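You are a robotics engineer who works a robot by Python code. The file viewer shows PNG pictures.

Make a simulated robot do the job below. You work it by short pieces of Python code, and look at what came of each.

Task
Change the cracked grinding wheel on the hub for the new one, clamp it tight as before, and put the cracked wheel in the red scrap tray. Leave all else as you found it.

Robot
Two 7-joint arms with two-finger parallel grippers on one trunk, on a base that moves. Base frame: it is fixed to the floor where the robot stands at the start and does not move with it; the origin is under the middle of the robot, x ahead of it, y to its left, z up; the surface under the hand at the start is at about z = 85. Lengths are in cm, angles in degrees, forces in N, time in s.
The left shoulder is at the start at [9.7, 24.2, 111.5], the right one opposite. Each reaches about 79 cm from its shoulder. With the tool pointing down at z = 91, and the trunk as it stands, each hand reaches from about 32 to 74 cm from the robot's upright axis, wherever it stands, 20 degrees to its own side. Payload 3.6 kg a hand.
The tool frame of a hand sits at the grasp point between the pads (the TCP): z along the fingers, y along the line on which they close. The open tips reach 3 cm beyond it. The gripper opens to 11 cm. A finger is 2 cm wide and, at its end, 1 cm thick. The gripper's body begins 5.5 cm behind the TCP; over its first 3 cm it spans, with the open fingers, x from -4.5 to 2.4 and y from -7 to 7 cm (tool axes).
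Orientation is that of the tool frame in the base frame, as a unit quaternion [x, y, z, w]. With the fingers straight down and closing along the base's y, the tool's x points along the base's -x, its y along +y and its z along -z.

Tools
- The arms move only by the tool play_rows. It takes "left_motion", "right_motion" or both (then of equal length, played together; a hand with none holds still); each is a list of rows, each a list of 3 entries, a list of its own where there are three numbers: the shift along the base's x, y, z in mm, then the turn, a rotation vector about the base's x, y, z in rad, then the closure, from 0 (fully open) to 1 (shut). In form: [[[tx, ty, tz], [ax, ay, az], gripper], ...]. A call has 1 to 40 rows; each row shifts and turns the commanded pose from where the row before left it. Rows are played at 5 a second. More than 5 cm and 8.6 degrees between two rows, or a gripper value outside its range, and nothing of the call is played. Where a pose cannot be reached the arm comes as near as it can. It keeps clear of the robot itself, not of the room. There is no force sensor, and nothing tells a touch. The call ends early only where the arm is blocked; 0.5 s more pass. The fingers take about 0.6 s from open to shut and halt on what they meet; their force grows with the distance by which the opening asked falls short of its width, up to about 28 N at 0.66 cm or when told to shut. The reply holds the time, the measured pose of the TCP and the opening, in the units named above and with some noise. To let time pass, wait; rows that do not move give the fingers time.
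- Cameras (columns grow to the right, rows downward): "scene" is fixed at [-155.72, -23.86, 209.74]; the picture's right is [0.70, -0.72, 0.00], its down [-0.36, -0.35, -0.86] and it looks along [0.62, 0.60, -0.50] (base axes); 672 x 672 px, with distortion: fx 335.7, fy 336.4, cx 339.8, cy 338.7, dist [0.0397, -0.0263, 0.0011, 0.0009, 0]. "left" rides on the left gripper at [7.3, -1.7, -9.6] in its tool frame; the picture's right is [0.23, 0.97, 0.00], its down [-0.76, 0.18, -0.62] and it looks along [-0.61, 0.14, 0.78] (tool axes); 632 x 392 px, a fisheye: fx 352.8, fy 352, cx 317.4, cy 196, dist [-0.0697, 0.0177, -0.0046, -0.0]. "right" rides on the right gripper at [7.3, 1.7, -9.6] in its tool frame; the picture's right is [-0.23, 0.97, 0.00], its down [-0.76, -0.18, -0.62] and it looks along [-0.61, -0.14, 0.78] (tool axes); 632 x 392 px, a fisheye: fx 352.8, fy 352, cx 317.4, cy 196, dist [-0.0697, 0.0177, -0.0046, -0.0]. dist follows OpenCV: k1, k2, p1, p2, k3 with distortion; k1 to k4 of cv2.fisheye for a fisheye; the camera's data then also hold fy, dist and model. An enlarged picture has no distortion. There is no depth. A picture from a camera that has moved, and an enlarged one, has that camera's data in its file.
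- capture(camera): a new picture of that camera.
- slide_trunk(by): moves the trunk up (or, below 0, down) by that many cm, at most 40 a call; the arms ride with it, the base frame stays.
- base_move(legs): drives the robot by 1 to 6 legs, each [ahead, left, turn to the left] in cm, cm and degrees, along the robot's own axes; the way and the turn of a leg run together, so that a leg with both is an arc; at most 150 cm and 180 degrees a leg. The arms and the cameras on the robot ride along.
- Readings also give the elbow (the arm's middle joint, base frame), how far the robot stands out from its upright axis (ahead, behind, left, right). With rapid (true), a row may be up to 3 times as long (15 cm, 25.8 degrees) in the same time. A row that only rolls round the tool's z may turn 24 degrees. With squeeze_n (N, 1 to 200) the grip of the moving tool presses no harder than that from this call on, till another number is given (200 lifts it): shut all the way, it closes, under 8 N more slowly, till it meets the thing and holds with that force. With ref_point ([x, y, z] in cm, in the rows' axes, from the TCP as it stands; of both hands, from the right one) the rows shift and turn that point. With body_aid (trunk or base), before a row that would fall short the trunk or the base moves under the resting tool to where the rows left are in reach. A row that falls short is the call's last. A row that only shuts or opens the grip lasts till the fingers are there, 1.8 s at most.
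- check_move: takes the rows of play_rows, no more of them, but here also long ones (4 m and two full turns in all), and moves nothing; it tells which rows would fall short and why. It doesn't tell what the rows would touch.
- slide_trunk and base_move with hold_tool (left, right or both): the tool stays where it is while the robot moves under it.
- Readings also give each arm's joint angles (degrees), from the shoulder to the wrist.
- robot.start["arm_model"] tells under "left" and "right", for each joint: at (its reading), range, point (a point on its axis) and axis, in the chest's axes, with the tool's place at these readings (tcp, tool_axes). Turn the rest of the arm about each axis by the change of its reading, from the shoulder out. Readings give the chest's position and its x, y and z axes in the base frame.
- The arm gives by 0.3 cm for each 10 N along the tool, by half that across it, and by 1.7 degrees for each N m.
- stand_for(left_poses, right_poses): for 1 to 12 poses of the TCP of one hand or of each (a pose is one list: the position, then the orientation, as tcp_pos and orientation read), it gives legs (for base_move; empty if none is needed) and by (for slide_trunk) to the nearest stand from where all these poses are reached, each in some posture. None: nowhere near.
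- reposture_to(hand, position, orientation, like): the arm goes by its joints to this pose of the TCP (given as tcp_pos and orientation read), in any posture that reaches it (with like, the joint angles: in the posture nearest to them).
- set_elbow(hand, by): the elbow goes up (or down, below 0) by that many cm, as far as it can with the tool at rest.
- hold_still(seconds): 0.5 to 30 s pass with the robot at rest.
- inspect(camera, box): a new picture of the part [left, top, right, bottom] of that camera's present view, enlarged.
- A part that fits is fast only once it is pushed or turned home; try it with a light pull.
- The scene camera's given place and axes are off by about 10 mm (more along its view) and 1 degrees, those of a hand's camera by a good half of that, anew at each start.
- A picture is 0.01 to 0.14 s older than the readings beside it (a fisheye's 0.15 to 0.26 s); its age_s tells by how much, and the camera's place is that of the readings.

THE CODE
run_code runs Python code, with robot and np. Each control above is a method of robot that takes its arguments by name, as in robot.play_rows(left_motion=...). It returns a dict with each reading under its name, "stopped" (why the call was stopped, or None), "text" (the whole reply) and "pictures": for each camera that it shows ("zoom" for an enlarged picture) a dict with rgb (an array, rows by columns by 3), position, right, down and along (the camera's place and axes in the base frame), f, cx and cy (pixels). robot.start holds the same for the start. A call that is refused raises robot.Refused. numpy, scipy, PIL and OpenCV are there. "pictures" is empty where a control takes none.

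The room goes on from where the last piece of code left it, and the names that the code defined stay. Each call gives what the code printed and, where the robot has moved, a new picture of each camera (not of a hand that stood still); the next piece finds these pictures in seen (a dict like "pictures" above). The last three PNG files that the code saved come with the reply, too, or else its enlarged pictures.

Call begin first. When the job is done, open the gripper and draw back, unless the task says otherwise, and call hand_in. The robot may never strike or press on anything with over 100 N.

Request:
begin()

```text
The code runs in /workdir/runs/start0.
time_s: 0.0
left_tcp_pos: [49.65, 20.31, 114.67]
left_orientation: [-0.001, 1.0, 0.0, 0.0]
left_grip_width: 11.0
left_joint angles: [138.2, 38.8, -99.6, 92.4, 163.8, -127.6, 99.8]
left_elbow: [31.4, 41.72, 126.53]
right_tcp_pos: [39.26, -12.44, 117.0]
right_orientation: [-0.001, 1.0, 0.0, -0.001]
right_grip_width: 11.01
right_joint angles: [144.1, 34.0, -92.4, 107.6, -93.0, 122.9, -146.5]
right_elbow: [30.16, -39.17, 129.8]
trunk travel left (down, up): [-23.3, 53.0]
robot x, y, heading: [-0.16, -0.22, -0.0]
stands out: [55.0, 27.0, 48.5, 45.2]
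chest position: [7.81, -0.05, 111.87]
chest axes: [[0.9766, 0.0, -0.215], [0.0, 1.0, 0.0], [0.215, 0.0, 0.9766]]
at 0 s; pictures: scene, right, left
```

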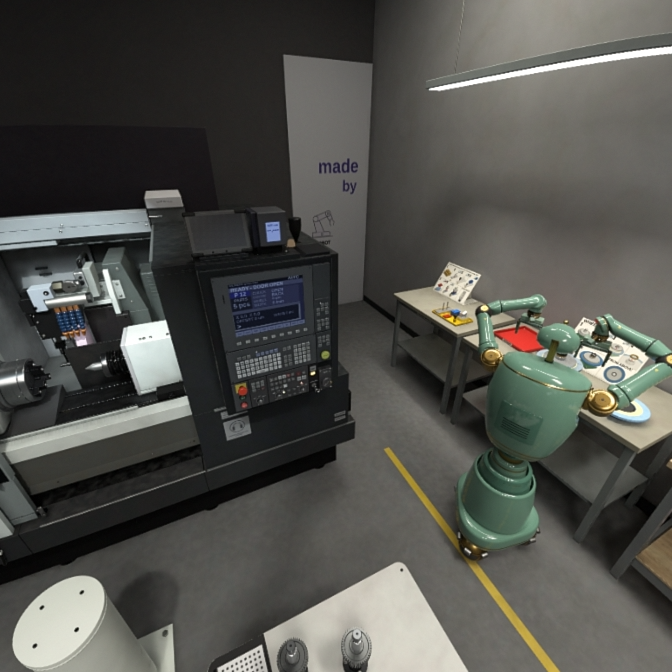

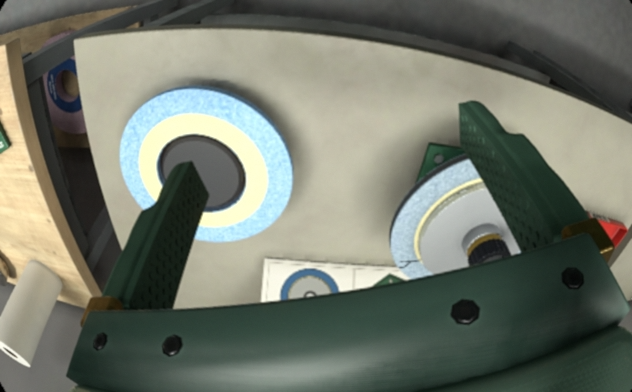

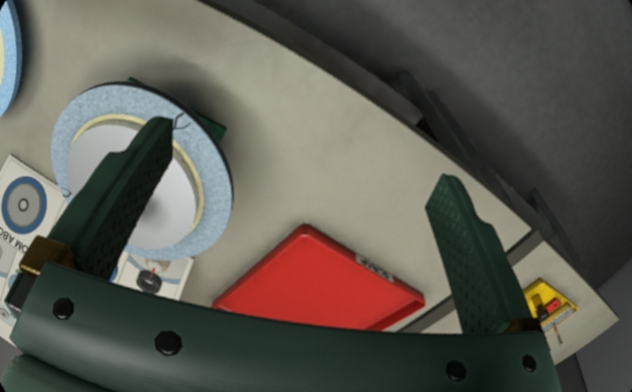

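```python
print(robot.start.keys())
print(robot.start['arm_model'])
for k,p in robot.start['pictures'].items():
    print(k,{a:b for a,b in p.items() if a!='rgb'})
r=robot.inspect(camera='scene',box=[480,290,672,450])
print(r['text'])
print({a:b for a,b in r['pictures']['zoom'].items() if a!='rgb'})
```

```text
dict_keys(['stopped', 'text', 'time_s', 'left_tcp_pos', 'left_orientation', 'left_grip_width', 'left_joint angles', 'left_elbow', 'right_tcp_pos', 'right_orientation', 'right_grip_width', 'right_joint angles', 'right_elbow', 'trunk travel left (down, up)', 'robot x, y, heading', 'stands out', 'chest position', 'chest axes', 'pictures', 'arm_model'])
{'left': {'at': [138.17, 38.83, -99.55, 92.4, 163.82, -127.61, 99.76], 'range': [[-66.0, 170.0], [-23.0, 147.0], [-147.0, 147.0], [2.0, 144.0], [-164.0, 164.0], [-164.0, 164.0], [-172.0, 172.0]], 'point': [[1.93, 17.36, 0.02], [1.93, 24.17, 0.02], [6.79, 30.04, 5.45], [19.69, 41.49, 19.16], [26.0, 35.91, 23.9], [36.06, 20.37, 30.28], [37.25, 20.36, 24.9]], 'axis': [[0.0, -1.0, 0.0], [-0.7455, 0.0, 0.6665], [-0.5192, -0.627, -0.5808], [0.6658, 0.1293, -0.7348], [-0.5137, 0.7937, -0.3258], [-0.9412, 0.1461, 0.3046], [-0.2153, 0.0002, 0.9765]], 'slides': [False, False, False, False, False, False, False], 'tcp': [40.15, 20.36, 11.72], 'tool_axes': [[-0.9765, -0.001, -0.2153], [-0.0009, 1.0, -0.0004], [0.2153, -0.0002, -0.9765]]}, 'right': {'at': [144.09, 33.99, -92.4, 107.63, -93.03, 122.91, -146.46], 'range': [[-66.0, 170.0], [-23.0, 147.0], [-147.0, 147.0], [2.0, 144.0], [-164.0, 164.0], [-164.0, 164.0], [-172.0, 172.0]], 'point': [[1.93, -17.37, 0.02], [1.93, -24.17, 0.02], [6.48, -29.41, 6.3], [18.14, -39.2, 22.22], [21.63, -31.19, 26.35], [25.49, -12.41, 30.36], [26.67, -12.41, 24.99]], 'axis': [[0.0, -1.0, 0.0], [0.8103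, 0.0, -0.586], [0.4859, -0.5591, 0.6718], [-0.7958, 0.0348, 0.6045], [0.1972, 0.9588, 0.2045], [-0.3601, 0.7218, -0.5911], [0.2146, 0.0001, -0.9767]], 'slides': [False, False, False, False, False, False, False], 'tcp': [29.57, -12.41, 11.8], 'tool_axes': [[-0.9767, -0.0001, -0.2146], [-0.0001, 1.0, 0.0001], [0.2146, 0.0001, -0.9767]]}}
scene {'position': array([-155.72,  -23.86,  209.74]), 'right': array([ 0.6963, -0.7178,  0.    ]), 'down': array([-0.3613, -0.3505, -0.8641]), 'along': array([ 0.6202,  0.6016, -0.5034]), 'f': 335.7, 'cx': 339.8, 'cy': 338.7, 'fy': 336.4, 'dist': array([ 0.0397, -0.0263,  0.0011,  0.0009,  0.    ]), 'model': 'radial', 'age_s': 0.031}
right {'position': array([ 32.05, -10.8 , 126.69]), 'right': array([ 2.289e-01,  9.735e-01, -1.000e-04]), 'down': array([ 0.7616, -0.1791,  0.6228]), 'along': array([ 0.6062, -0.1427, -0.7824]), 'f': 352.8, 'cx': 317.4, 'cy': 196.0, 'fy': 352.0, 'dist': array([-0.0697,  0.0177, -0.0046, -0.    ]), 'model': 'fisheye', 'age_s': 0.22}
left {'position': array([ 42.36,  18.63, 124.29]), 'right': array([-2.289e-01,  9.734e-01, -2.000e-04]), 'down': array([0.7614, 0.1791, 0.6231]), 'along': array([ 0.6066,  0.1424, -0.7821]), 'f': 352.8, 'cx': 317.4, 'cy': 196.0, 'fy': 352.0, 'dist': array([-0.0697,  0.0177, -0.0046, -0.    ]), 'model': 'fisheye', 'age_s': 0.183}
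3.57 times; it has an f, cx and cy of its own
{'position': array([-155.72,  -23.86,  209.74]), 'right': array([ 0.6963, -0.7178,  0.    ]), 'down': array([-0.3613, -0.3505, -0.8641]), 'along': array([ 0.6202,  0.6016, -0.5034]), 'f': 1198.2, 'cx': -494.9, 'cy': 226.3, 'age_s': 0.031}
at 0 s; pictures: 002_zoom.png
```

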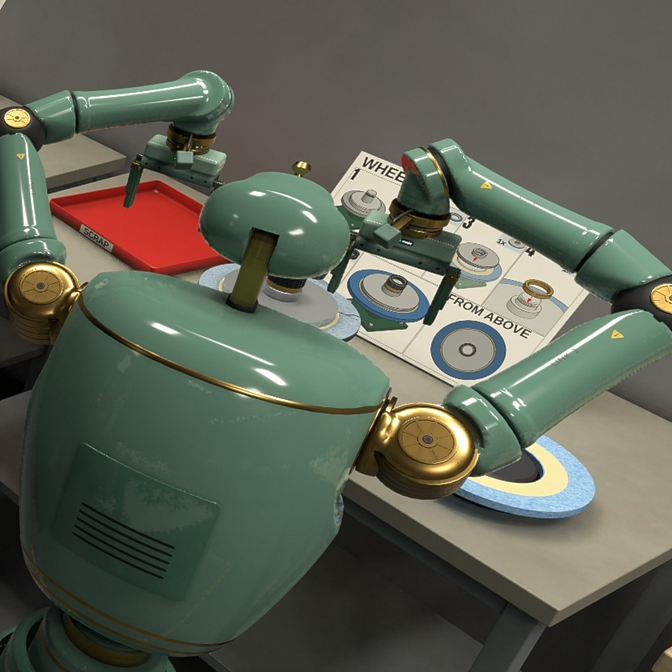

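```python
import cv2, time
from PIL import Image
from scipy.spatial.transform import Rotation as R
np.set_printoptions(precision=2,suppress=True,linewidth=150)
def ray(p,u,v):
    fx=p['f']; fy=p.get('fy',fx)
    x=(u-p['cx'])/fx; y=(v-p['cy'])/fy
    m=p.get('model')
    if m=='fisheye':
        k=p['dist']; td=np.hypot(x,y); t=td
        for _ in range(20):
            t=t-(t*(1+k[0]*t**2+k[1]*t**4+k[2]*t**6+k[3]*t**8)-td)/(1+3*k[0]*t**2+5*k[1]*t**4+7*k[2]*t**6+9*k[3]*t**8)
        s=np.sin(t)/max(td,1e-9); d=np.array([x*s,y*s,np.cos(t)])
    elif m=='radial':
        K=np.array([[fx,0,p['cx']],[0,fy,p['cy']],[0,0,1]])
        q=cv2.undistortPoints(np.array([[[u,v]]],float),K,np.array(p['dist']))[0,0]; d=np.array([q[0],q[1],1])
    else: d=np.array([x,y,1])
    w=d[0]*np.array(p['right'])+d[1]*np.array(p['down'])+d[2]*np.array(p['along'])
    return w/np.linalg.norm(w)
def onz(p,u,v,z):
    d=ray(p,u,v); o=np.array(p['position']); return o+d*(z-o[2])/d[2]
def proj(p,X):
    X=np.atleast_2d(np.array(X,float))-np.array(p['position'])
    c=np.stack([X@np.array(p['right']),X@np.array(p['down']),X@np.array(p['along'])],1)
    fx=p['f']; fy=p.get('fy',fx); m=p.get('model')
    if m=='fisheye':
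        k=p['dist']; r=np.hypot(c[:,0],c[:,1]); t=np.arctan2(r,c[:,2])
        td=t*(1+k[0]*t**2+k[1]*t**4+k[2]*t**6+k[3]*t**8); s=td/np.maximum(r,1e-9)
        x=c[:,0]*s;y=c[:,1]*s
    else:
        x=c[:,0]/c[:,2];y=c[:,1]/c[:,2]
        if m=='radial':
            k1,k2,p1,p2,k3=p['dist']; r2=x*x+y*y; g=1+k1*r2+k2*r2**2+k3*r2**3
            x,y=x*g+2*p1*x*y+p2*(r2+2*x*x), y*g+p1*(r2+2*y*y)+2*p2*x*y
    return np.stack([x*fx+p['cx'],y*fy+p['cy']],1)
def tri(obs):
    A=np.zeros((3,3));b=np.zeros(3)
    for p,u,v in obs:
        d=ray(p,u,v);M=np.eye(3)-np.outer(d,d);A+=M;b+=M@np.array(p['position'])
    X=np.linalg.solve(A,b)
    return X,[np.linalg.norm(np.cross(X-np.array(p['position']),ray(p,u,v))) for p,u,v in obs]
S=robot.start['pictures']
print('new wheel',onz(S['right'],205,165,88),onz(S['right'],120,160,88),onz(S['right'],293,170,88))
print('nut',onz(S['right'],488,245,95))
print('crack',tri([(S['right'],398,263),(S['left'],65,192)]))
print('tray',onz(S['left'],303,226,87),onz(S['left'],425,300,87),onz(S['left'],215,303,87))
print('table edge',onz(S['right'],76,39,85),onz(S['right'],400,45,85),onz(S['left'],530,228,85))
print('board',onz(S['right'],263,258,85),onz(S['left'],193,258,85))
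```

```text
new wheel [ 53.23 -31.57  88.  ] [ 48.69 -44.74  88.  ] [ 56.98 -20.    88.  ]
nut [71.25  5.62 95.  ]
crack (array([71.1 , -8.34, 95.46]), [np.float64(0.41733627852544863), np.float64(0.41733627852544375)])
tray [77.21 24.66 87.  ] [91.84 51.88 87.  ] [102.23  11.95  87.  ]
table edge [ 28.83 -45.14  85.  ] [43.77 -3.25 85.  ] [71.22 65.65 85.  ]
board [ 76.05 -31.23  85.  ] [91.77  7.38 85.  ]
at 0 s; pictures: none, as the robot has not moved
```

```python
last={}
def upd(r):
    last.update({k:v for k,v in r.items() if k not in('pictures',)})
    return r
upd(robot.start)
def pose(h):
    return np.array(last[h+'_tcp_pos'],float), R.from_quat(last[h+'_orientation'])
DOWN=R.from_quat([0,1,0,0])
def ori(yaw=0,tilt=0,roll=0):
    # yaw about base z; tilt: fingers swing ahead; roll about tool z
    return R.from_euler('z',yaw,degrees=True)*R.from_euler('y',-tilt,degrees=True)*DOWN*R.from_euler('z',roll,degrees=True)
grip={'left':0.0,'right':0.0}
def rows_between(p0,r0,p1,r1,g,step=4.0,astep=7.5,n=None):
    dp=np.array(p1,float)-p0; dr=(r1*r0.inv()).as_rotvec()
    if n is None: n=max(1,int(np.ceil(np.linalg.norm(dp)/step)),int(np.ceil(np.degrees(np.linalg.norm(dr))/astep)))
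    return [[(dp*10/n).tolist(),(dr/n).tolist(),float(g)] for _ in range(n)]
def brief(r,hs=('left','right')):
    print('t',r.get('time_s'),'stopped:',r.get('stopped'))
    for h in hs:
        print(' ',h,r[h+'_tcp_pos'],r[h+'_orientation'],'w',r[h+'_grip_width'],'j',r[h+'_joint angles'])
def go(h,p1=None,r1=None,g=None,step=4.0,astep=7.5,quiet=False,**kw):
    p0,r0=pose(h)
    if p1 is None:p1=p0
    if r1 is None:r1=r0
    if g is not None: grip[h]=g
    rows=rows_between(p0,r0,p1,r1,grip[h],step,astep)
    while rows:
        r=upd(robot.play_rows(**{h+'_motion':rows[:40]},**kw)); rows=rows[40:]
        if r['stopped']: break
    if not quiet or r['stopped']: brief(r,(h,))
    return r
def chk(h,p1,r1):
    p0,r0=pose(h)
    r=robot.check_move(**{h+'_motion':rows_between(p0,r0,p1,r1,grip[h])})
    print(r['text'])
def cap(c):
    return robot.capture(camera=c)['pictures'][c]
def save(p,name,flip=False,scale=1):
    a=p['rgb'] if isinstance(p,dict) else p
    im=Image.fromarray(np.asarray(a).astype(np.uint8))
    if flip: im=im.rotate(180)
    if scale!=1: im=im.resize((int(im.width*scale),int(im.height*scale)),Image.LANCZOS)
    im.save(name)
chk('right',[56,-12,122],ori(-10,25))
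r=go('right',[56,-12,122],ori(-10,25))
print(r['text'])
```

```text
every row is in reach
t 1.6 stopped: None
  right [55.68, -12.11, 121.83] [0.086, 0.973, -0.02, 0.215] w 11.01 j [145.8, 22.5, -101.5, 82.4, -111.6, 112.8, -149.9]
time_s: 1.6
left_tcp_pos: [49.63, 20.31, 114.68]
left_orientation: [-0.001, 1.0, 0.0, 0.0]
left_grip_width: 11.0
left_joint angles: [138.2, 38.8, -99.6, 92.4, 163.8, -127.6, 99.7]
left_elbow: [31.4, 41.72, 126.53]
right_tcp_pos: [55.68, -12.11, 121.83]
right_orientation: [0.086, 0.973, -0.02, 0.215]
right_grip_width: 11.01
right_joint angles: [145.8, 22.5, -101.5, 82.4, -111.6, 112.8, -149.9]
right_elbow: [32.0, -33.37, 131.75]
right joints allow a turn about the tool's z of: [340.0, -20.0]
trunk travel left (down, up): [-23.3, 53.0]
robot x, y, heading: [-0.16, -0.22, -0.0]
stands out: [58.9, 27.0, 48.5, 40.6]
chest position: [7.79, -0.05, 111.88]
chest axes: [[0.9767, 0.0, -0.2147], [0.0, 1.0, 0.0], [0.2147, 0.0, 0.9767]]
at 2 s; pictures: scene, right
```

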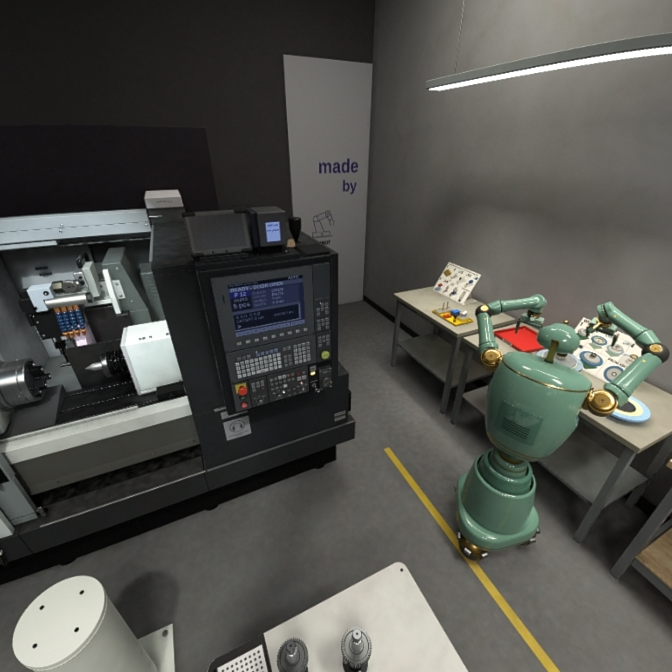

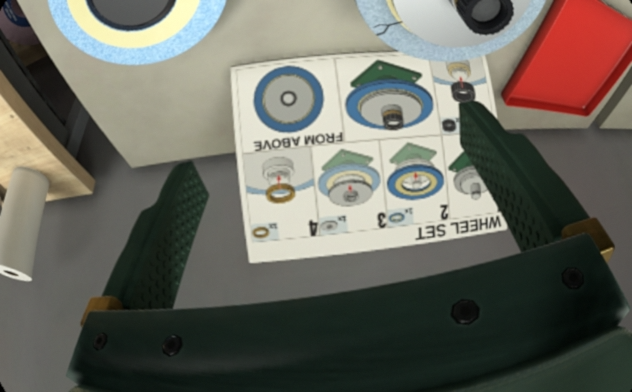

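```python
r=go('right',[66,-10,119],ori(-15,17))
p=cap('right'); save(p,'a.png',True,1.5)
```

```text
t 3.7 stopped: None
  right [65.95, -9.87, 119.32] [0.13, 0.98, -0.019, 0.149] w 11.01 j [137.8, -2.2, -123.1, 33.2, -91.6, 111.1, -172.2]
at 4 s; pictures: scene, right, a.png
```

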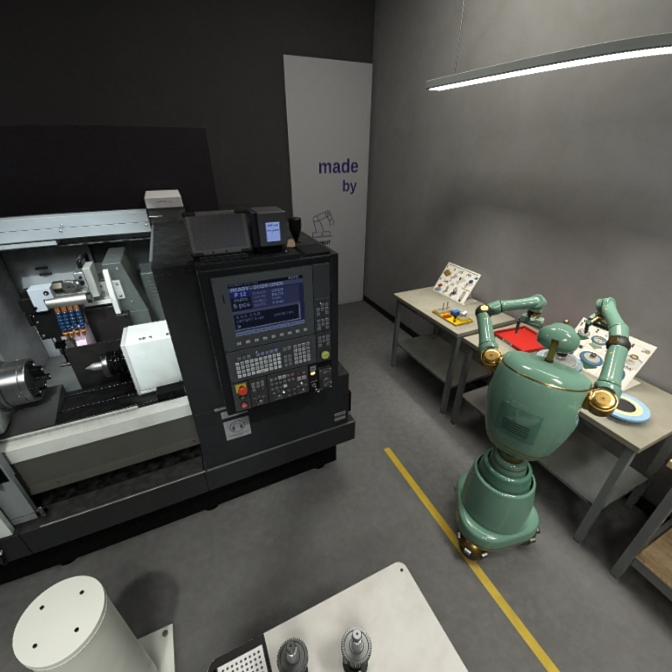

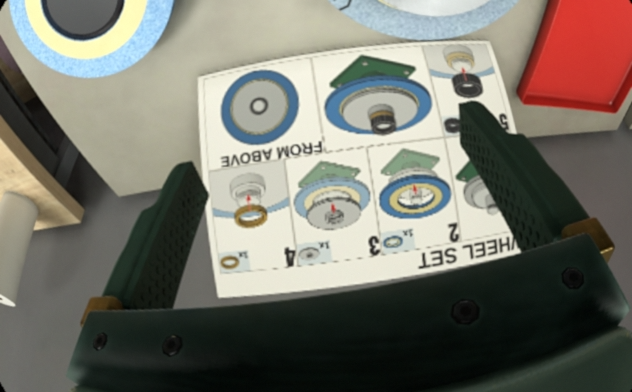

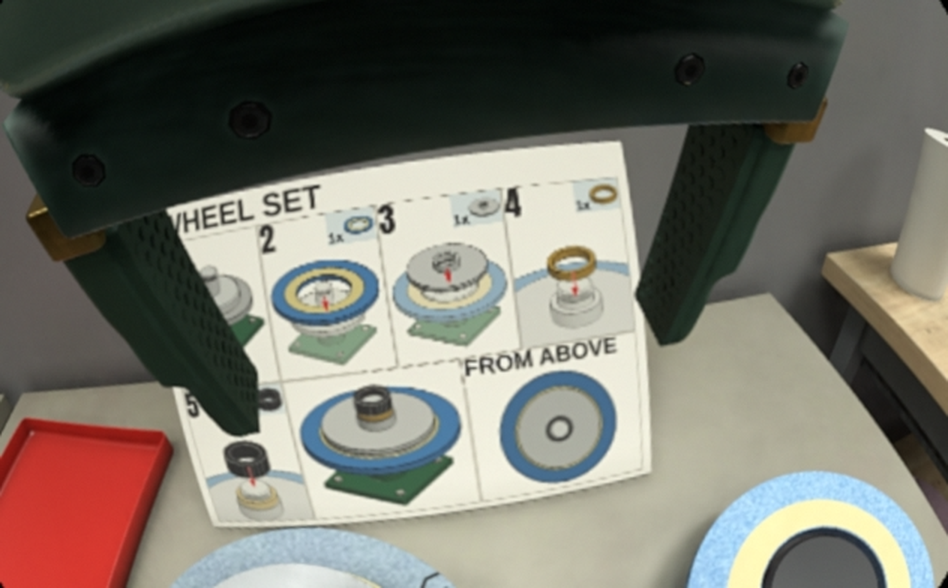

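```python
def zoom(c,box,name=None,flip=True):
    z=robot.inspect(camera=c,box=[int(b) for b in box])['pictures']['zoom']
    if name: save(z,name,flip)
    return z
z=zoom('right',[200,130,380,300],'a.png')
z=zoom('right',[360,120,540,280],'b.png')
z=zoom('right',[310,30,520,160],'c.png')
```

```text
at 4 s; pictures: a.png, b.png, c.png
```

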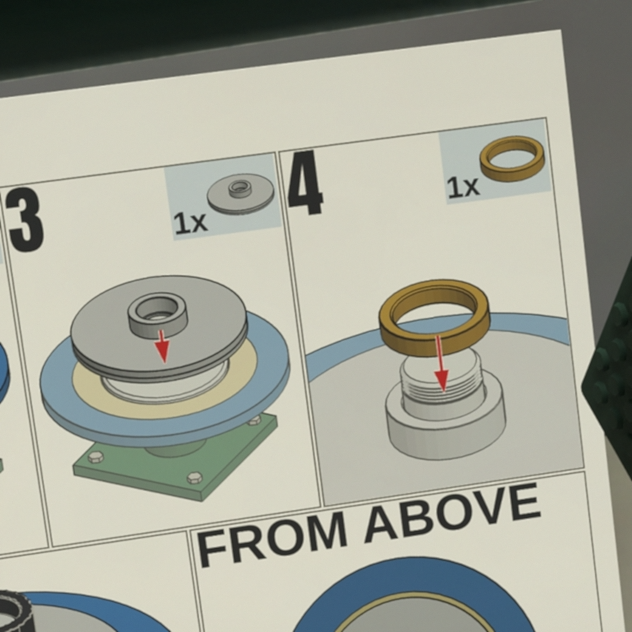

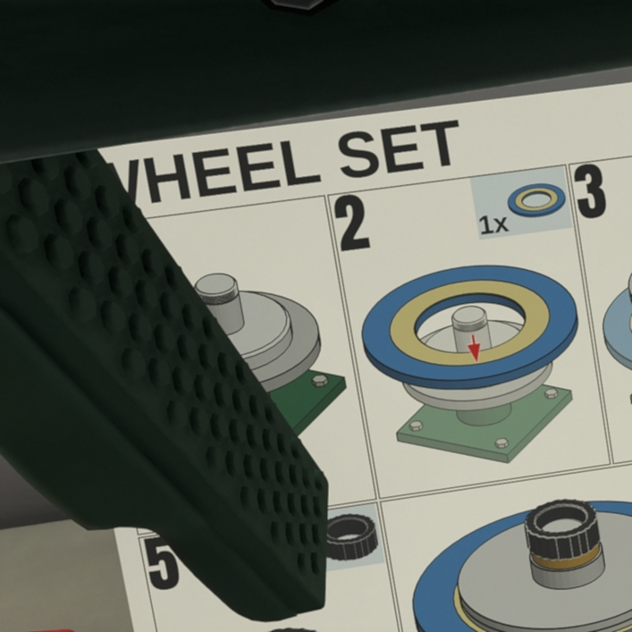

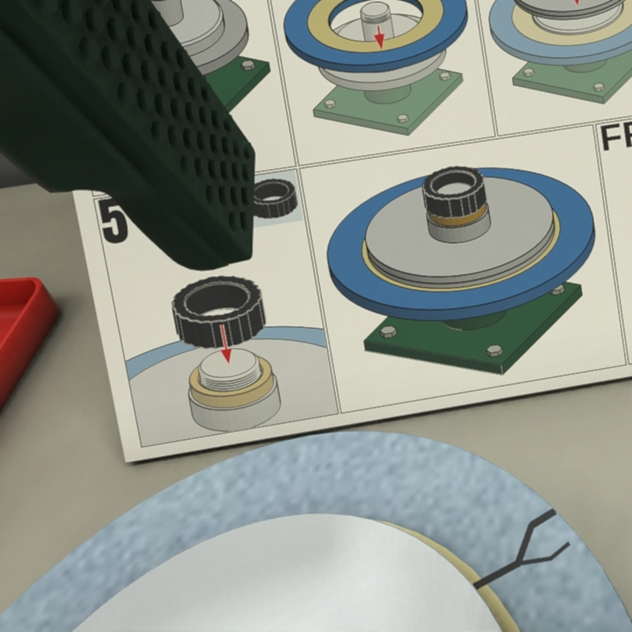

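```python
r=go('right',[52,-6,113],ori(10,5))
p1=cap('right'); save(p1,'a.png',True,1.5)
```

```text
t 5.6 stopped: None
  right [52.38, -6.13, 112.91] [-0.088, 0.995, 0.005, 0.041] w 11.01 j [144.8, 15.1, -113.7, 82.4, -83.1, 101.0, -163.7]
at 6 s; pictures: scene, right, a.png
```

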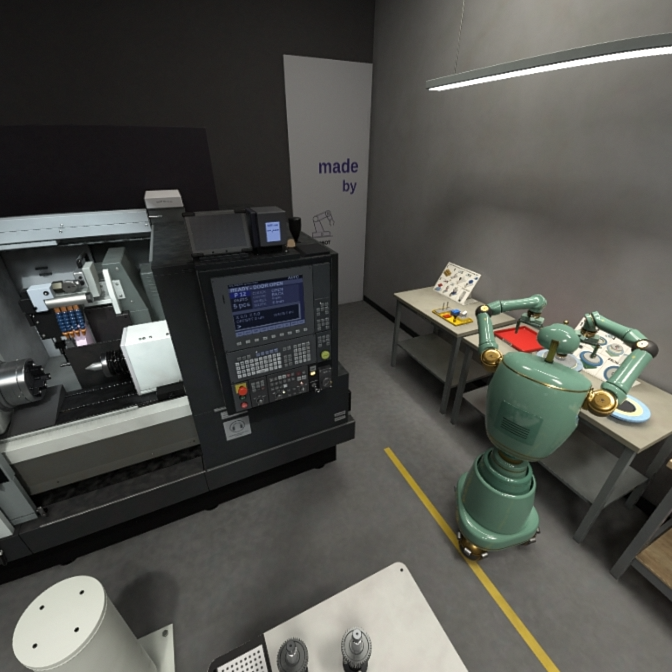

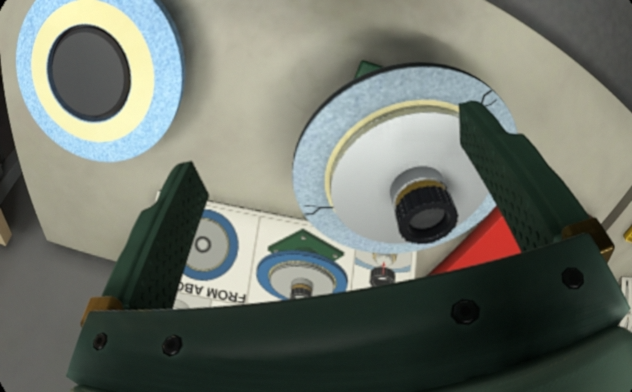

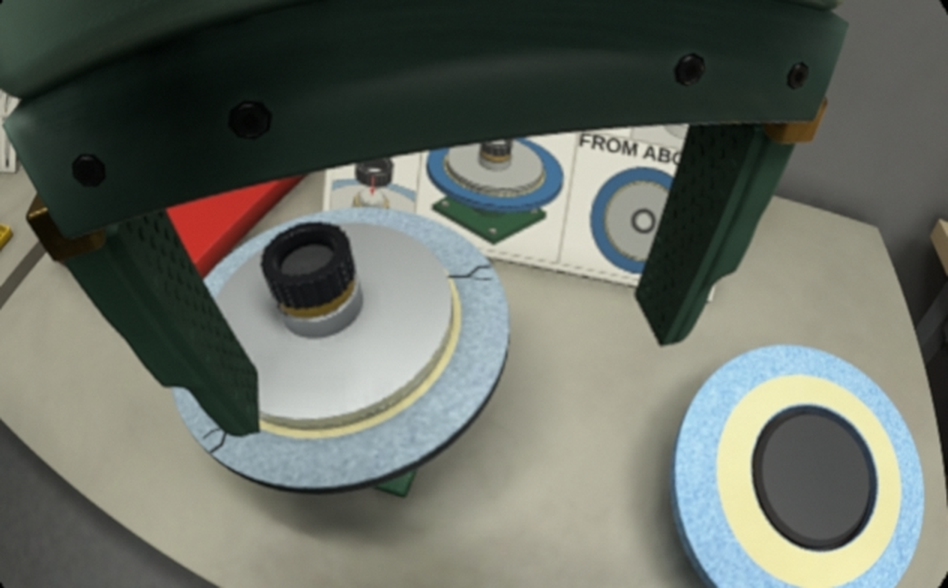

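```python
zA=zoom('right',[280,40,530,270],'a.png',False)
zA2=zoom('right',[375,150,480,255],'b.png',False)
zA3=zoom('right',[0,0,200,180],'c.png',False)
for z in (zA,zA2,zA3): print({a:b for a,b in z.items() if a!='rgb'}, z['rgb'].shape)
```

```text
{'position': array([ 44.05,  -5.98, 121.86]), 'right': array([0.05, 1.  , 0.02]), 'down': array([ 0.73, -0.05,  0.68]), 'along': array([ 0.68, -0.02, -0.73]), 'f': 696.8, 'cx': 80.5, 'cy': 430.2, 'age_s': 0.209} (632, 632, 3)
{'position': array([ 44.05,  -5.98, 121.86]), 'right': array([0.05, 1.  , 0.02]), 'down': array([ 0.73, -0.05,  0.68]), 'along': array([ 0.68, -0.02, -0.73]), 'f': 1822.9, 'cx': -300.7, 'cy': 278.0, 'age_s': 0.209} (632, 632, 3)
{'position': array([ 44.05,  -5.98, 121.86]), 'right': array([0.05, 1.  , 0.02]), 'down': array([ 0.73, -0.05,  0.68]), 'along': array([ 0.68, -0.02, -0.73]), 'f': 301.5, 'cx': 646.2, 'cy': 646.2, 'age_s': 0.209} (632, 632, 3)
at 6 s; pictures: a.png, b.png, c.png
```

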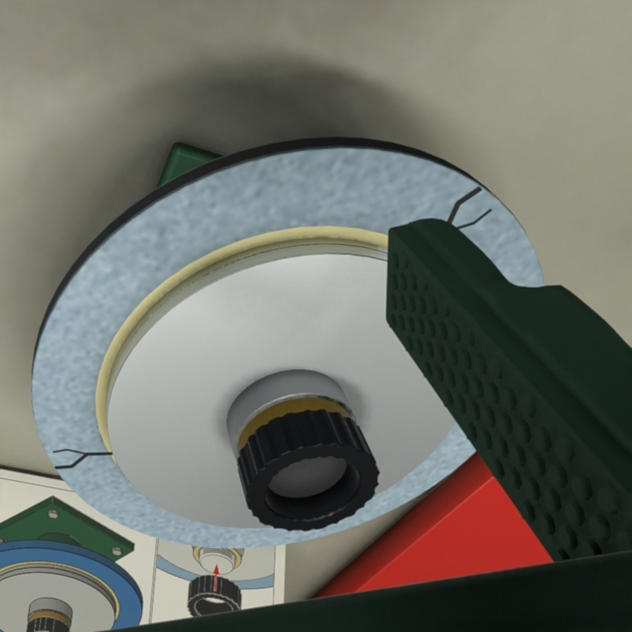

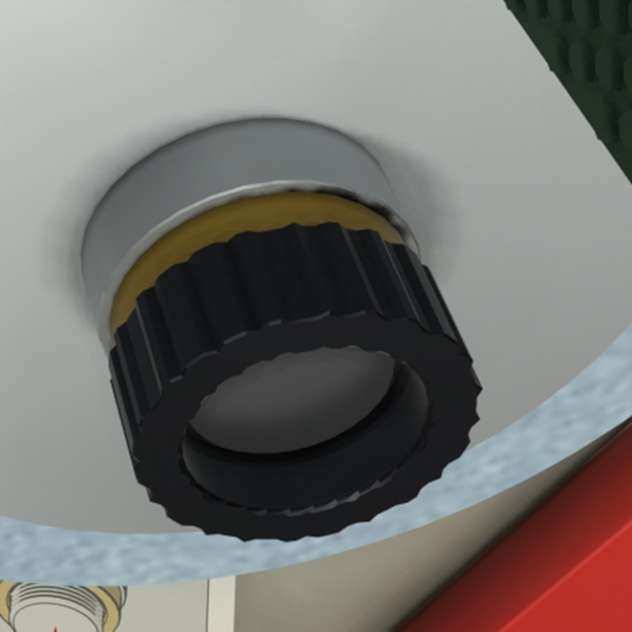

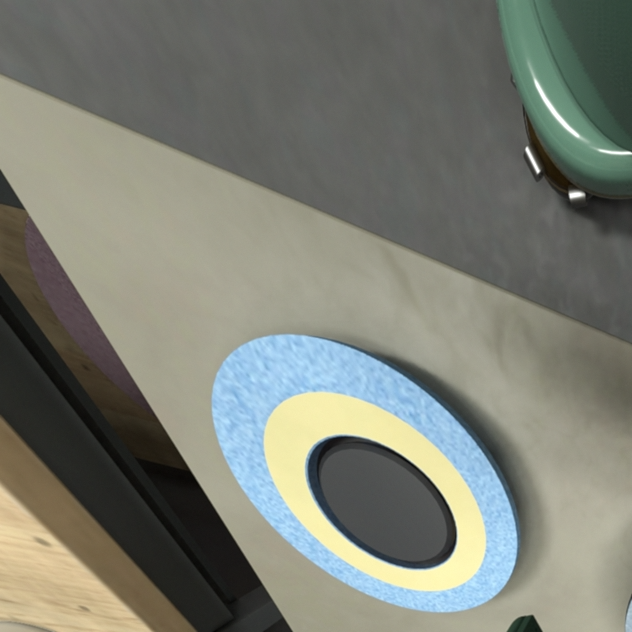

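```python
chk('left',[54,20,112],ori(-55,5))
r=go('left',[54,20,112],ori(-55,5))
p2=cap('left'); save(p2,'a.png',False,1.5)
```

```text
every row is in reach
t 8.3 stopped: None
  left [53.85, 19.99, 112.22] [0.461, 0.886, -0.021, 0.04] w 11.0 j [120.3, 37.7, -79.9, 87.0, 154.5, -134.9, 48.6]
at 8 s; pictures: scene, left, a.png
```

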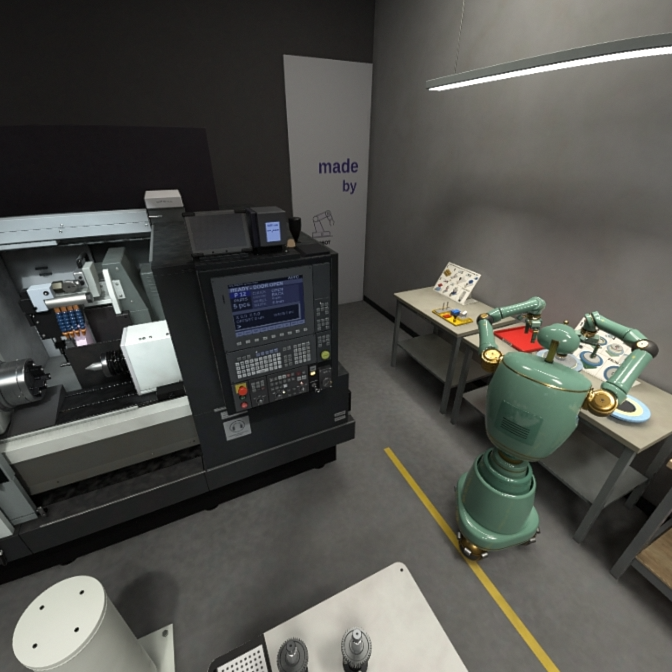

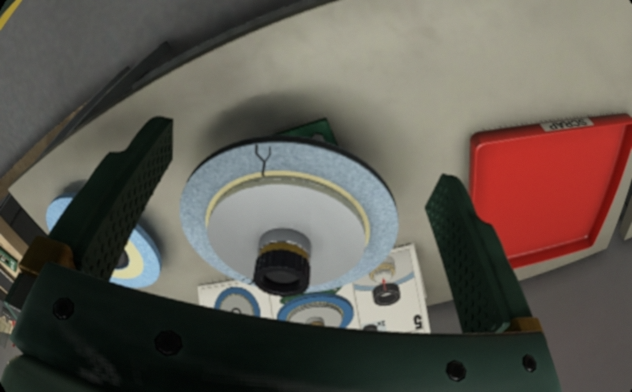

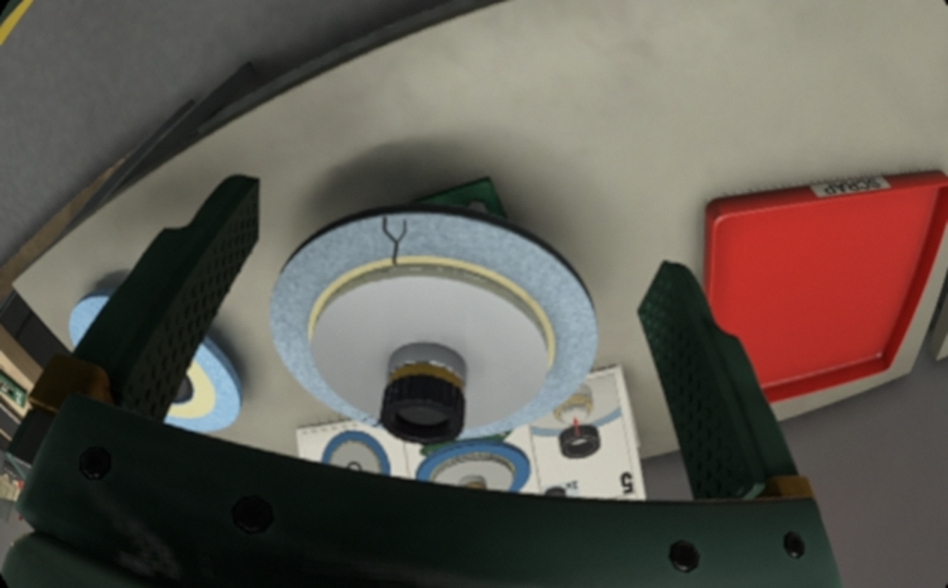

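```python
zB=zoom('left',[170,95,410,335],'a.png',False)
zB2=zoom('left',[230,205,335,310],'b.png',False)
```

```text
at 8 s; pictures: a.png, b.png
```

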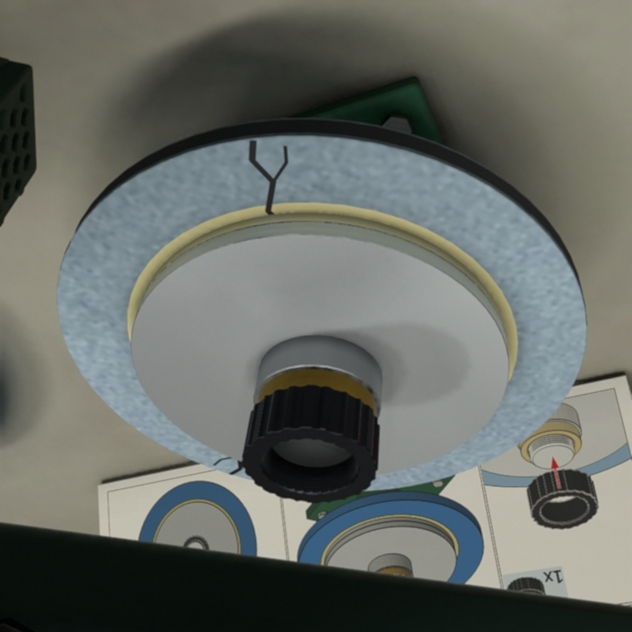

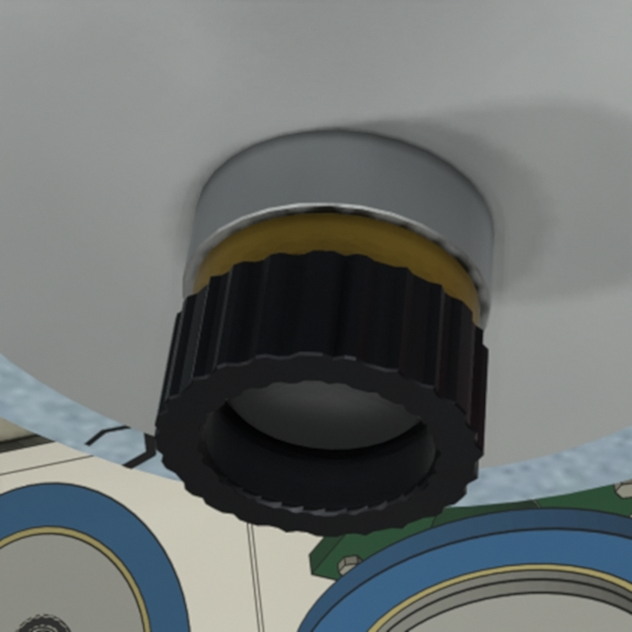

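```python
from scipy.optimize import least_squares
def fitc(obs,x0,fix={}):
    names=['x','y','z','r']
    free=[i for i in range(4) if names[i] not in fix]
    def full(q):
        v=np.array(x0,float); v[free]=q
        for k,val in fix.items(): v[names.index(k)]=val
        return v
    def res(q):
        v=full(q); out=[]
        for p,pts in obs:
            for u,w in pts:
                X=onz(p,u,w,v[2]); out.append(np.hypot(X[0]-v[0],X[1]-v[1])-v[3])
        return out
    s=least_squares(res,np.array(x0,float)[free])
    return full(s.x), np.round(np.sqrt(np.mean(s.fun**2)),3)
def circ(c,n=120):
    a=np.linspace(0,2*np.pi,n); return np.stack([c[0]+c[3]*np.cos(a),c[1]+c[3]*np.sin(a),np.full(n,c[2])],1)
def overlay(p,cs,name,pts=None,flip=False,scale=1):
    im=np.ascontiguousarray(np.asarray(p['rgb']).astype(np.uint8).copy())
    if scale!=1: im=cv2.resize(im,None,fx=scale,fy=scale,interpolation=cv2.INTER_CUBIC)
    cols=[(255,0,0),(0,255,0),(255,0,255),(255,255,0),(0,255,255),(255,128,0)]
    for i,c in enumerate(cs):
        q=(proj(p,circ(c))+0.5)*scale-0.5
        for u,v in q:
            if abs(u)<5000 and abs(v)<5000: cv2.circle(im,(int(round(u)),int(round(v))),1,cols[i%6],-1)
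    if pts is not None:
        for u,v in (proj(p,pts)+0.5)*scale-0.5: cv2.drawMarker(im,(int(round(u)),int(round(v))),(255,0,0),cv2.MARKER_CROSS,10,1)
    save(im,name,flip)
nut=fitc([(zA2,[(133,462),(170,382),(250,330),(360,312),(440,335),(482,390),(465,458),(400,508),(310,538),(200,533),(150,500)]),
          (zB2,[(156,430),(185,385),(250,360),(320,353),(400,367),(460,405),(480,455),(455,502),(380,530),(290,529),(200,500),(165,465)])],[68,0,103,2.5])
print('nut top',nut)
wh=fitc([(zA,[(33,400),(55,310),(130,222),(230,167),(330,148),(430,160),(500,205),(541,275),(60,475),(150,535),(250,547),(400,510)]),
         (zB,[(57,295),(80,225),(160,162),(290,134),(420,152),(520,210),(575,280),(586,340),(550,420),(470,470),(90,390),(160,445)])],[68,0,95,12.5])
print('wheel top',wh)
fl=fitc([(zA,[(108,415),(130,350),(200,287),(300,255),(380,258),(125,470),(190,517)]),
         (zB,[(131,345),(160,280),(230,243),(310,234),(400,252),(480,305),(509,370),(480,435),(420,467),(160,410),(220,452)])],[68,0,97,9])
print('flange top',fl)
print('crack',tri([(zA,458,206),(zB,273,180)]),tri([(zA,86,454),(zB,237,461)]))
```

```text
nut top (array([ 66.77,   2.93, 102.59,   2.78]), np.float64(0.413))
wheel top (array([66.8 ,  3.08, 96.42, 12.11]), np.float64(0.397))
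flange top (array([66.75,  3.24, 98.05,  8.57]), np.float64(0.417))
crack (array([58.02,  8.89, 96.15]), [np.float64(0.848597598031651), np.float64(0.848597598031663)]) (array([69.85, -6.5 , 96.74]), [np.float64(0.45675250444711224), np.float64(0.45675250444711507)])
at 8 s; pictures: none, as the robot has not moved
```

```python
a=onz(zA3,0,75,85); b=onz(zA3,632,343,85); print(a,b,np.degrees(np.arctan2(*(b-a)[[1,0]])))
a2=onz(p2,130,97,85); b2=onz(p2,320,8,85); print(a2,b2,np.degrees(np.arctan2(*(b2-a2)[[1,0]])))
print(np.degrees(np.arctan2(*(b2-a)[[1,0]])))
for uv in [(471,134),(631,115),(592,247),(510,268)]: print('tray',onz(p2,*uv,87.5))
print('tray S',onz(S['left'],303,225,87.5),onz(S['left'],425,300,87.5),onz(S['left'],214,303,87.5))
nw=fitc([(zA3,[(212,400),(235,352),(290,334),(380,358),(460,420),(510,500),(515,570),(470,608),(400,606),(310,560),(240,480)]),
         (S['right'],[(120,160),(135,110),(190,88),(250,103),(285,140),(292,180),(275,220),(230,241),(130,195)])],[53,-31,89,12.5])
print(nw)
```

```text
[ 29.65 -42.8   85.  ] [42.68 -6.4  85.  ] 70.3106916098812
[44.17 -4.44 85.  ] [53.48 19.94 85.  ] 69.09200312836565
69.20230126800755
tray [75.67 24.67 87.5 ]
tray [89.54 50.73 87.5 ]
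tray [120.67  38.03  87.5 ]
tray [109.86  19.05  87.5 ]
tray S [76.55 24.54 87.5 ] [91.18 51.43 87.5 ] [101.5   11.84  87.5 ]
(array([ 53.82, -32.33,  89.28,  12.82]), np.float64(0.151))
at 8 s; pictures: none, as the robot has not moved
```

```python
r=go('left',[48,22,116],ori(-10,0),quiet=True)
r=go('right',[48,-18,116],ori(10,0),quiet=True)
r=upd(robot.base_move(legs=[[0,0,-20.8],[0,20,0],[4,0,0]]))
print(r['text'])
```

```text
time_s: 15.7
left_tcp_pos: [63.96, 19.64, 115.17]
left_orientation: [0.32, 0.948, -0.006, 0.008]
left_grip_width: 11.0
left_joint angles: [148.7, 40.3, -112.8, 94.7, 163.9, -117.8, 72.7]
left_elbow: [52.42, 46.03, 129.09]
right_tcp_pos: [50.02, -15.92, 115.68]
right_orientation: [0.1, 0.995, 0.0, 0.009]
right_grip_width: 11.01
right_joint angles: [150.7, 30.9, -114.9, 92.8, -86.9, 111.4, -172.5]
right_elbow: [24.27, -29.34, 131.65]
trunk travel left (down, up): [-23.3, 53.0]
robot x, y, heading: [10.77, 16.79, -21.1]
stands out: [53.8, 31.5, 49.9, 45.5]
chest position: [17.77, 13.84, 111.9]
chest axes: [[0.9109, -0.3524, -0.2146], [0.3608, 0.9327, 0.0001], [0.2001, -0.0775, 0.9767]]
at 16 s; pictures: scene, right, left
```

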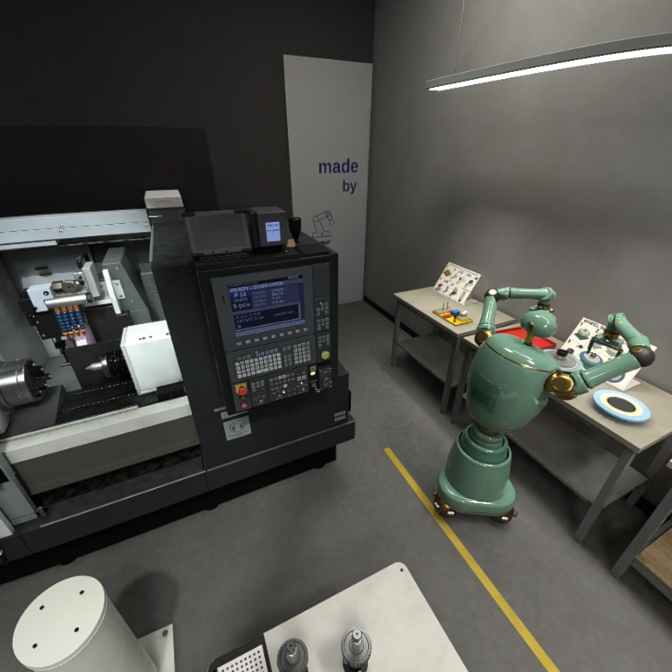

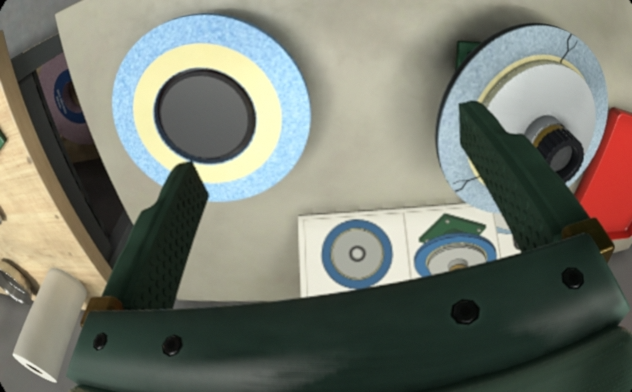

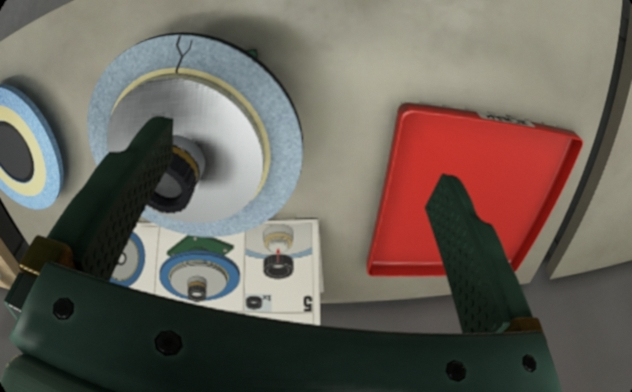

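```python
TH=-20.8
RT=R.from_euler('z',TH,degrees=True)
def T(n,t,z): return RT.apply([n,t,z])
def toT(p): return RT.inv().apply(p)
def oT(yaw=0,tilt=0,roll=0): return ori(yaw+TH,tilt,roll)
def settle(s=0.5): return upd(robot.hold_still(seconds=s))
def err(h,p1,r1):
    p0,r0=pose(h); return np.array(p1)-p0, np.degrees((r1*r0.inv()).as_rotvec())
def mv(h,p1=None,r1=None,g=None,step=4.0,astep=7.5,fine=True,quiet=False,**kw):
    p0,r0=pose(h)
    if p1 is None:p1=p0
    if r1 is None:r1=r0
    r=go(h,p1,r1,g,step,astep,quiet=True,**kw)
    if r['stopped']: return r
    settle()
    if fine:
        e,a=err(h,p1,r1)
        if np.linalg.norm(e)>0.08 or np.linalg.norm(a)>0.4:
            r=go(h,p1,r1,quiet=True,**kw); settle()
    if not quiet:
        e,a=err(h,p1,r1); print(h,'T',toT(pose(h)[0]),'err',e,a,'w',last[h+'_grip_width'],'j',last[h+'_joint angles'])
    return r
print(toT([66.8,3.1,0]),toT([53.8,-32.3,0]),toT([10.77,16.79,0]))
settle()
mv('left',T(50,55,116),oT(-10,0))
chk('right',T(44,-8,104),oT(0,20))
mv('right',T(44,-8,104),oT(0,20))
```

```text
[61.35 26.62  0.  ] [ 61.76 -11.09   0.  ] [ 4.11 19.52  0.  ]
left T [ 52.4   44.45 115.4 ] err [ 1.5  10.71  0.6 ] [0.89 1.06 4.95] w 11.0 j [147.3, 45.9, -109.8, 96.1, 163.9, -123.6, 76.1]
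every row is in reach
right T [ 43.95  -7.84 103.84] err [-0.01 -0.16  0.16] [-0.13  0.17  0.01] w 11.01 j [150.1, 69.2, -116.8, 140.0, -114.6, 98.6, -142.2]
at 21 s; pictures: scene, right, left
```

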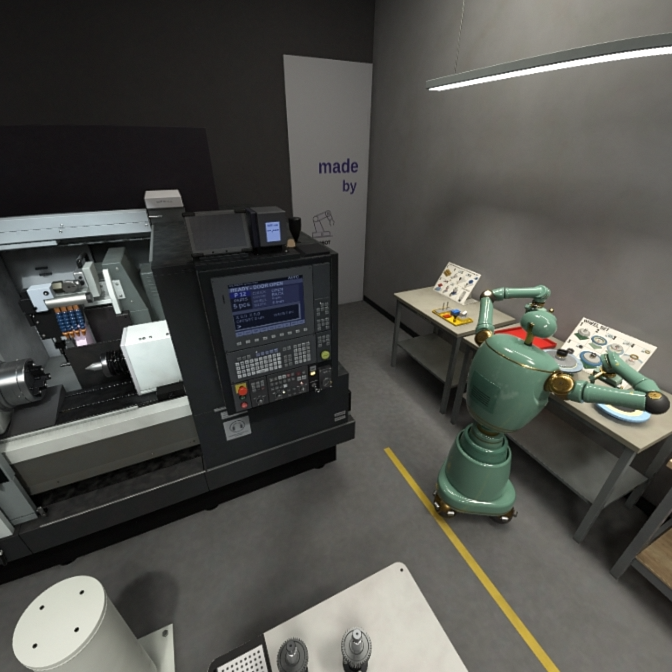

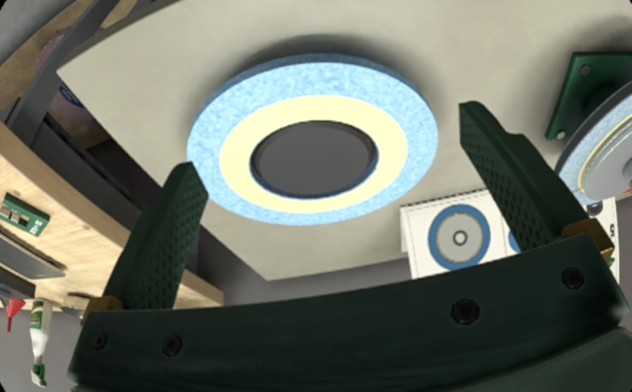

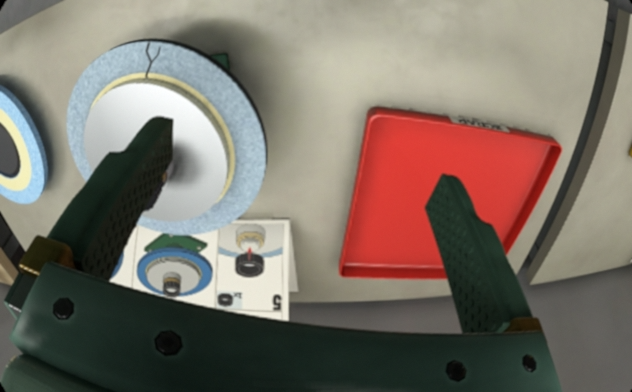

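```python
AM=robot.start['arm_model']
def chest():
    return np.array(last['chest position'],float), R.from_matrix(np.array(last['chest axes'],float).T)
def fk(h,q,ch=None,pts=False):
    m=AM[h]; Rm=np.eye(3); t=np.zeros(3); P=[]
    for i in range(7):
        a=np.array(m['axis'][i]); a=a/np.linalg.norm(a); p=np.array(m['point'][i])
        P.append(Rm@p+t)
        Ri=R.from_rotvec(a*np.radians(q[i]-m['at'][i])).as_matrix()
        t=Rm@(p-Ri@p)+t; Rm=Rm@Ri
    cp,cr=ch or chest()
    pos=cp+cr.apply(Rm@np.array(m['tcp'])+t); rot=cr*R.from_matrix(Rm@np.array(m['tool_axes']).T)
    if pts: return pos,rot,cp+cr.apply(np.array(P))
    return pos,rot
for h in ('left','right'):
    p,r_,P=fk(h,last[h+'_joint angles'],pts=True); print(h,p,pose(h)[0],np.degrees((r_*pose(h)[1].inv()).magnitude()),P[3],last[h+'_elbow'])
def ik(h,p,r_,q0,ch=None,w=0.002):
    rg=np.array(AM[h]['range']); q0=np.clip(np.array(q0,float),rg[:,0]+1.01,rg[:,1]-1.01)
    def res(q):
        a,b=fk(h,q,ch); return np.r_[a-p,(b*r_.inv()).as_rotvec()*30,w*(q-q0)]
    s=least_squares(res,q0,bounds=(rg[:,0]+1,rg[:,1]-1))
    return s.x,np.linalg.norm(s.fun[:6])
rng=np.random.default_rng(0)
def iks(h,p,r_,n=12,ch=None):
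    rg=np.array(AM[h]['range']); out=[]
    for _ in range(n):
        q0=np.array([120,40,-90,80,0,0,0.])+rng.uniform(-1,1,7)*[30,20,40,20,160,140,170]
        q,e=ik(h,p,r_,q0,ch)
        if e<0.1:
            P=fk(h,q,ch,True)[2]; out.append((np.min(np.minimum(q-rg[:,0],rg[:,1]-q)),q,toT(P[3])))
    out.sort(key=lambda a:-a[0])
    for m,q,e in out: print(round(m),np.round(q),'elbow',np.round(e))
    return out
t0=time.time()
o=iks('left',T(50,55,116),oT(-10,0),8)
print(time.time()-t0)
```

```text
left [ 64.76  23.01 115.43] [ 64.77  23.03 115.46] 0.12408888343111096 [ 52.03  48.54 127.57] [51.81, 48.5, 127.78]
right [ 38.28 -22.87 103.96] [ 38.3  -22.94 103.84] 0.11292924442911885 [ 10.15 -39.34 120.59] [9.91, -39.5, 120.72]
19 [ 151.   59. -112.   96. -117.  139.  153.] elbow [ 27.  69. 125.]
1 [162. -22. 127.  96.   6.  99.  89.] elbow [ 30.  34. 136.]
1.0772099494934082
at 21 s; pictures: none, as the robot has not moved
```

```python
def repost(h,p,r_,like=None):
    kw={} if like is None else {'like':[float(x) for x in like]}
    r=upd(robot.reposture_to(hand=h,position=[float(x) for x in p],orientation=[float(x) for x in r_.as_quat()],**kw))
    settle(); e,a=err(h,p,r_)
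    print(h,'stopped',r['stopped'],'T',toT(pose(h)[0]),'err',e,a,'j',last[h+'_joint angles'])
    return r
q,e=ik('left',T(50,56,116),oT(-45,0),[145,50,-105,96,-117,135,120]); print(q,e)
r=repost('left',T(50,56,116),oT(-45,0),q)
print(r['text'])
```

```text
[ 150.96   60.28 -111.12   94.89 -119.75  141.39  114.94] 0.00022072977071615937
left stopped None T [ 49.91  55.91 116.01] err [ 0.12  0.05 -0.01] [0.06 0.1  0.12] j [149.9, 60.7, -109.9, 95.2, -120.6, 141.9, 114.7]
time_s: 27.7
left_tcp_pos: [66.5, 34.57, 116.04]
left_orientation: [0.544, 0.839, 0.0, 0.001]
left_grip_width: 11.0
left_joint angles: [149.9, 60.7, -109.8, 95.2, -120.7, 141.9, 114.7]
left_elbow: [49.48, 55.23, 124.18]
right_tcp_pos: [38.28, -22.94, 103.87]
right_orientation: [0.179, 0.968, -0.031, 0.172]
right_grip_width: 11.01
right_joint angles: [149.8, 69.3, -117.0, 140.1, -114.8, 98.3, -142.1]
right_elbow: [10.1, -39.45, 120.85]
trunk travel left (down, up): [-23.3, 53.0]
robot x, y, heading: [10.76, 16.8, -21.1]
stands out: [51.4, 31.5, 57.1, 59.1]
chest position: [17.78, 13.96, 112.1]
chest axes: [[0.9112, -0.3524, -0.2133], [0.3607, 0.9327, -0.0001], [0.199, -0.0769, 0.977]]
at 28 s; pictures: scene, left
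```

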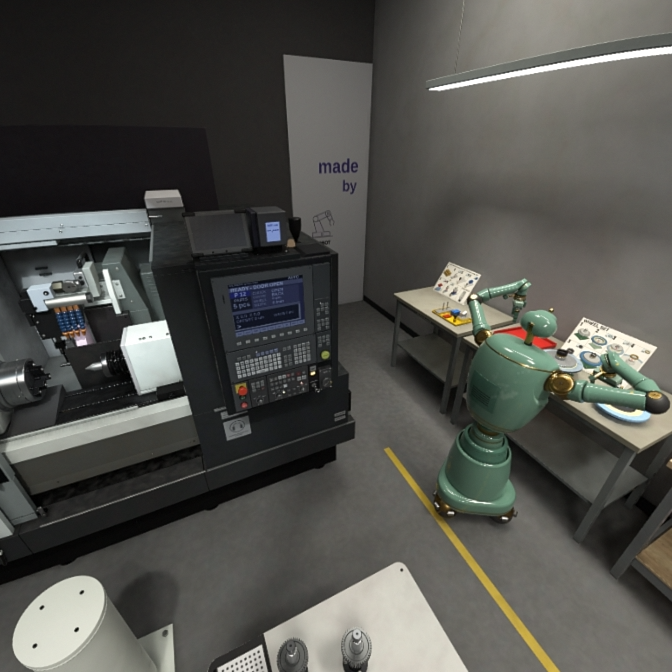

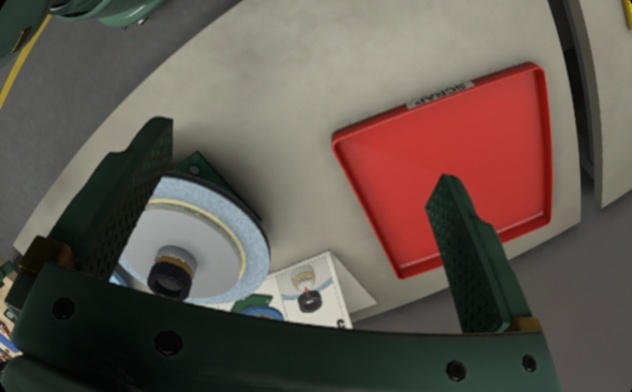

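```python
mv('right',T(42,-12,113),oT(0,0),fine=False)
def roll(h,deg,g=None,step=20,**kw):
    # turn about the vertical through the TCP (tool must be vertical); +deg = counter-clockwise from above
    if g is not None: grip[h]=g
    n=int(np.ceil(abs(deg)/step)); ax=-pose(h)[1].apply([0,0,1])
    ax=np.array([0,0,1.]) 
    rows=[[[0,0,0],(ax*np.radians(deg/n)).tolist(),grip[h]] for _ in range(n)]
    r=upd(robot.play_rows(**{h+'_motion':rows},**kw)); 
    if r['stopped']: print('STOPPED',r['stopped'])
    settle(); return r
r=roll('right',-200)
brief(last,('right',))
mv('right',T(38,-14,113),oT(-200,-10),fine=False)
pb=cap('right'); save(pb,'a.png',False,1.5)
```

```text
right T [ 41.95 -11.74 112.99] err [-0.05 -0.26  0.01] [0.37 0.75 0.07] w 11.01 j [168.5, 62.7, -126.4, 119.3, -97.6, 121.9, -172.4]
t 33.0 stopped: None
  right [34.86, -25.95, 112.89] [0.938, -0.348, -0.008, -0.002] w 11.01 j [140.7, 66.9, -93.0, 118.5, -116.0, 143.5, 19.9]
right T [ 38.02 -13.93 112.87] err [-0.05 -0.06  0.13] [ 0.23  0.07 -0.03] w 11.01 j [146.7, 76.0, -90.7, 130.9, -121.1, 145.4, 20.2]
at 34 s; pictures: scene, right, a.png
```

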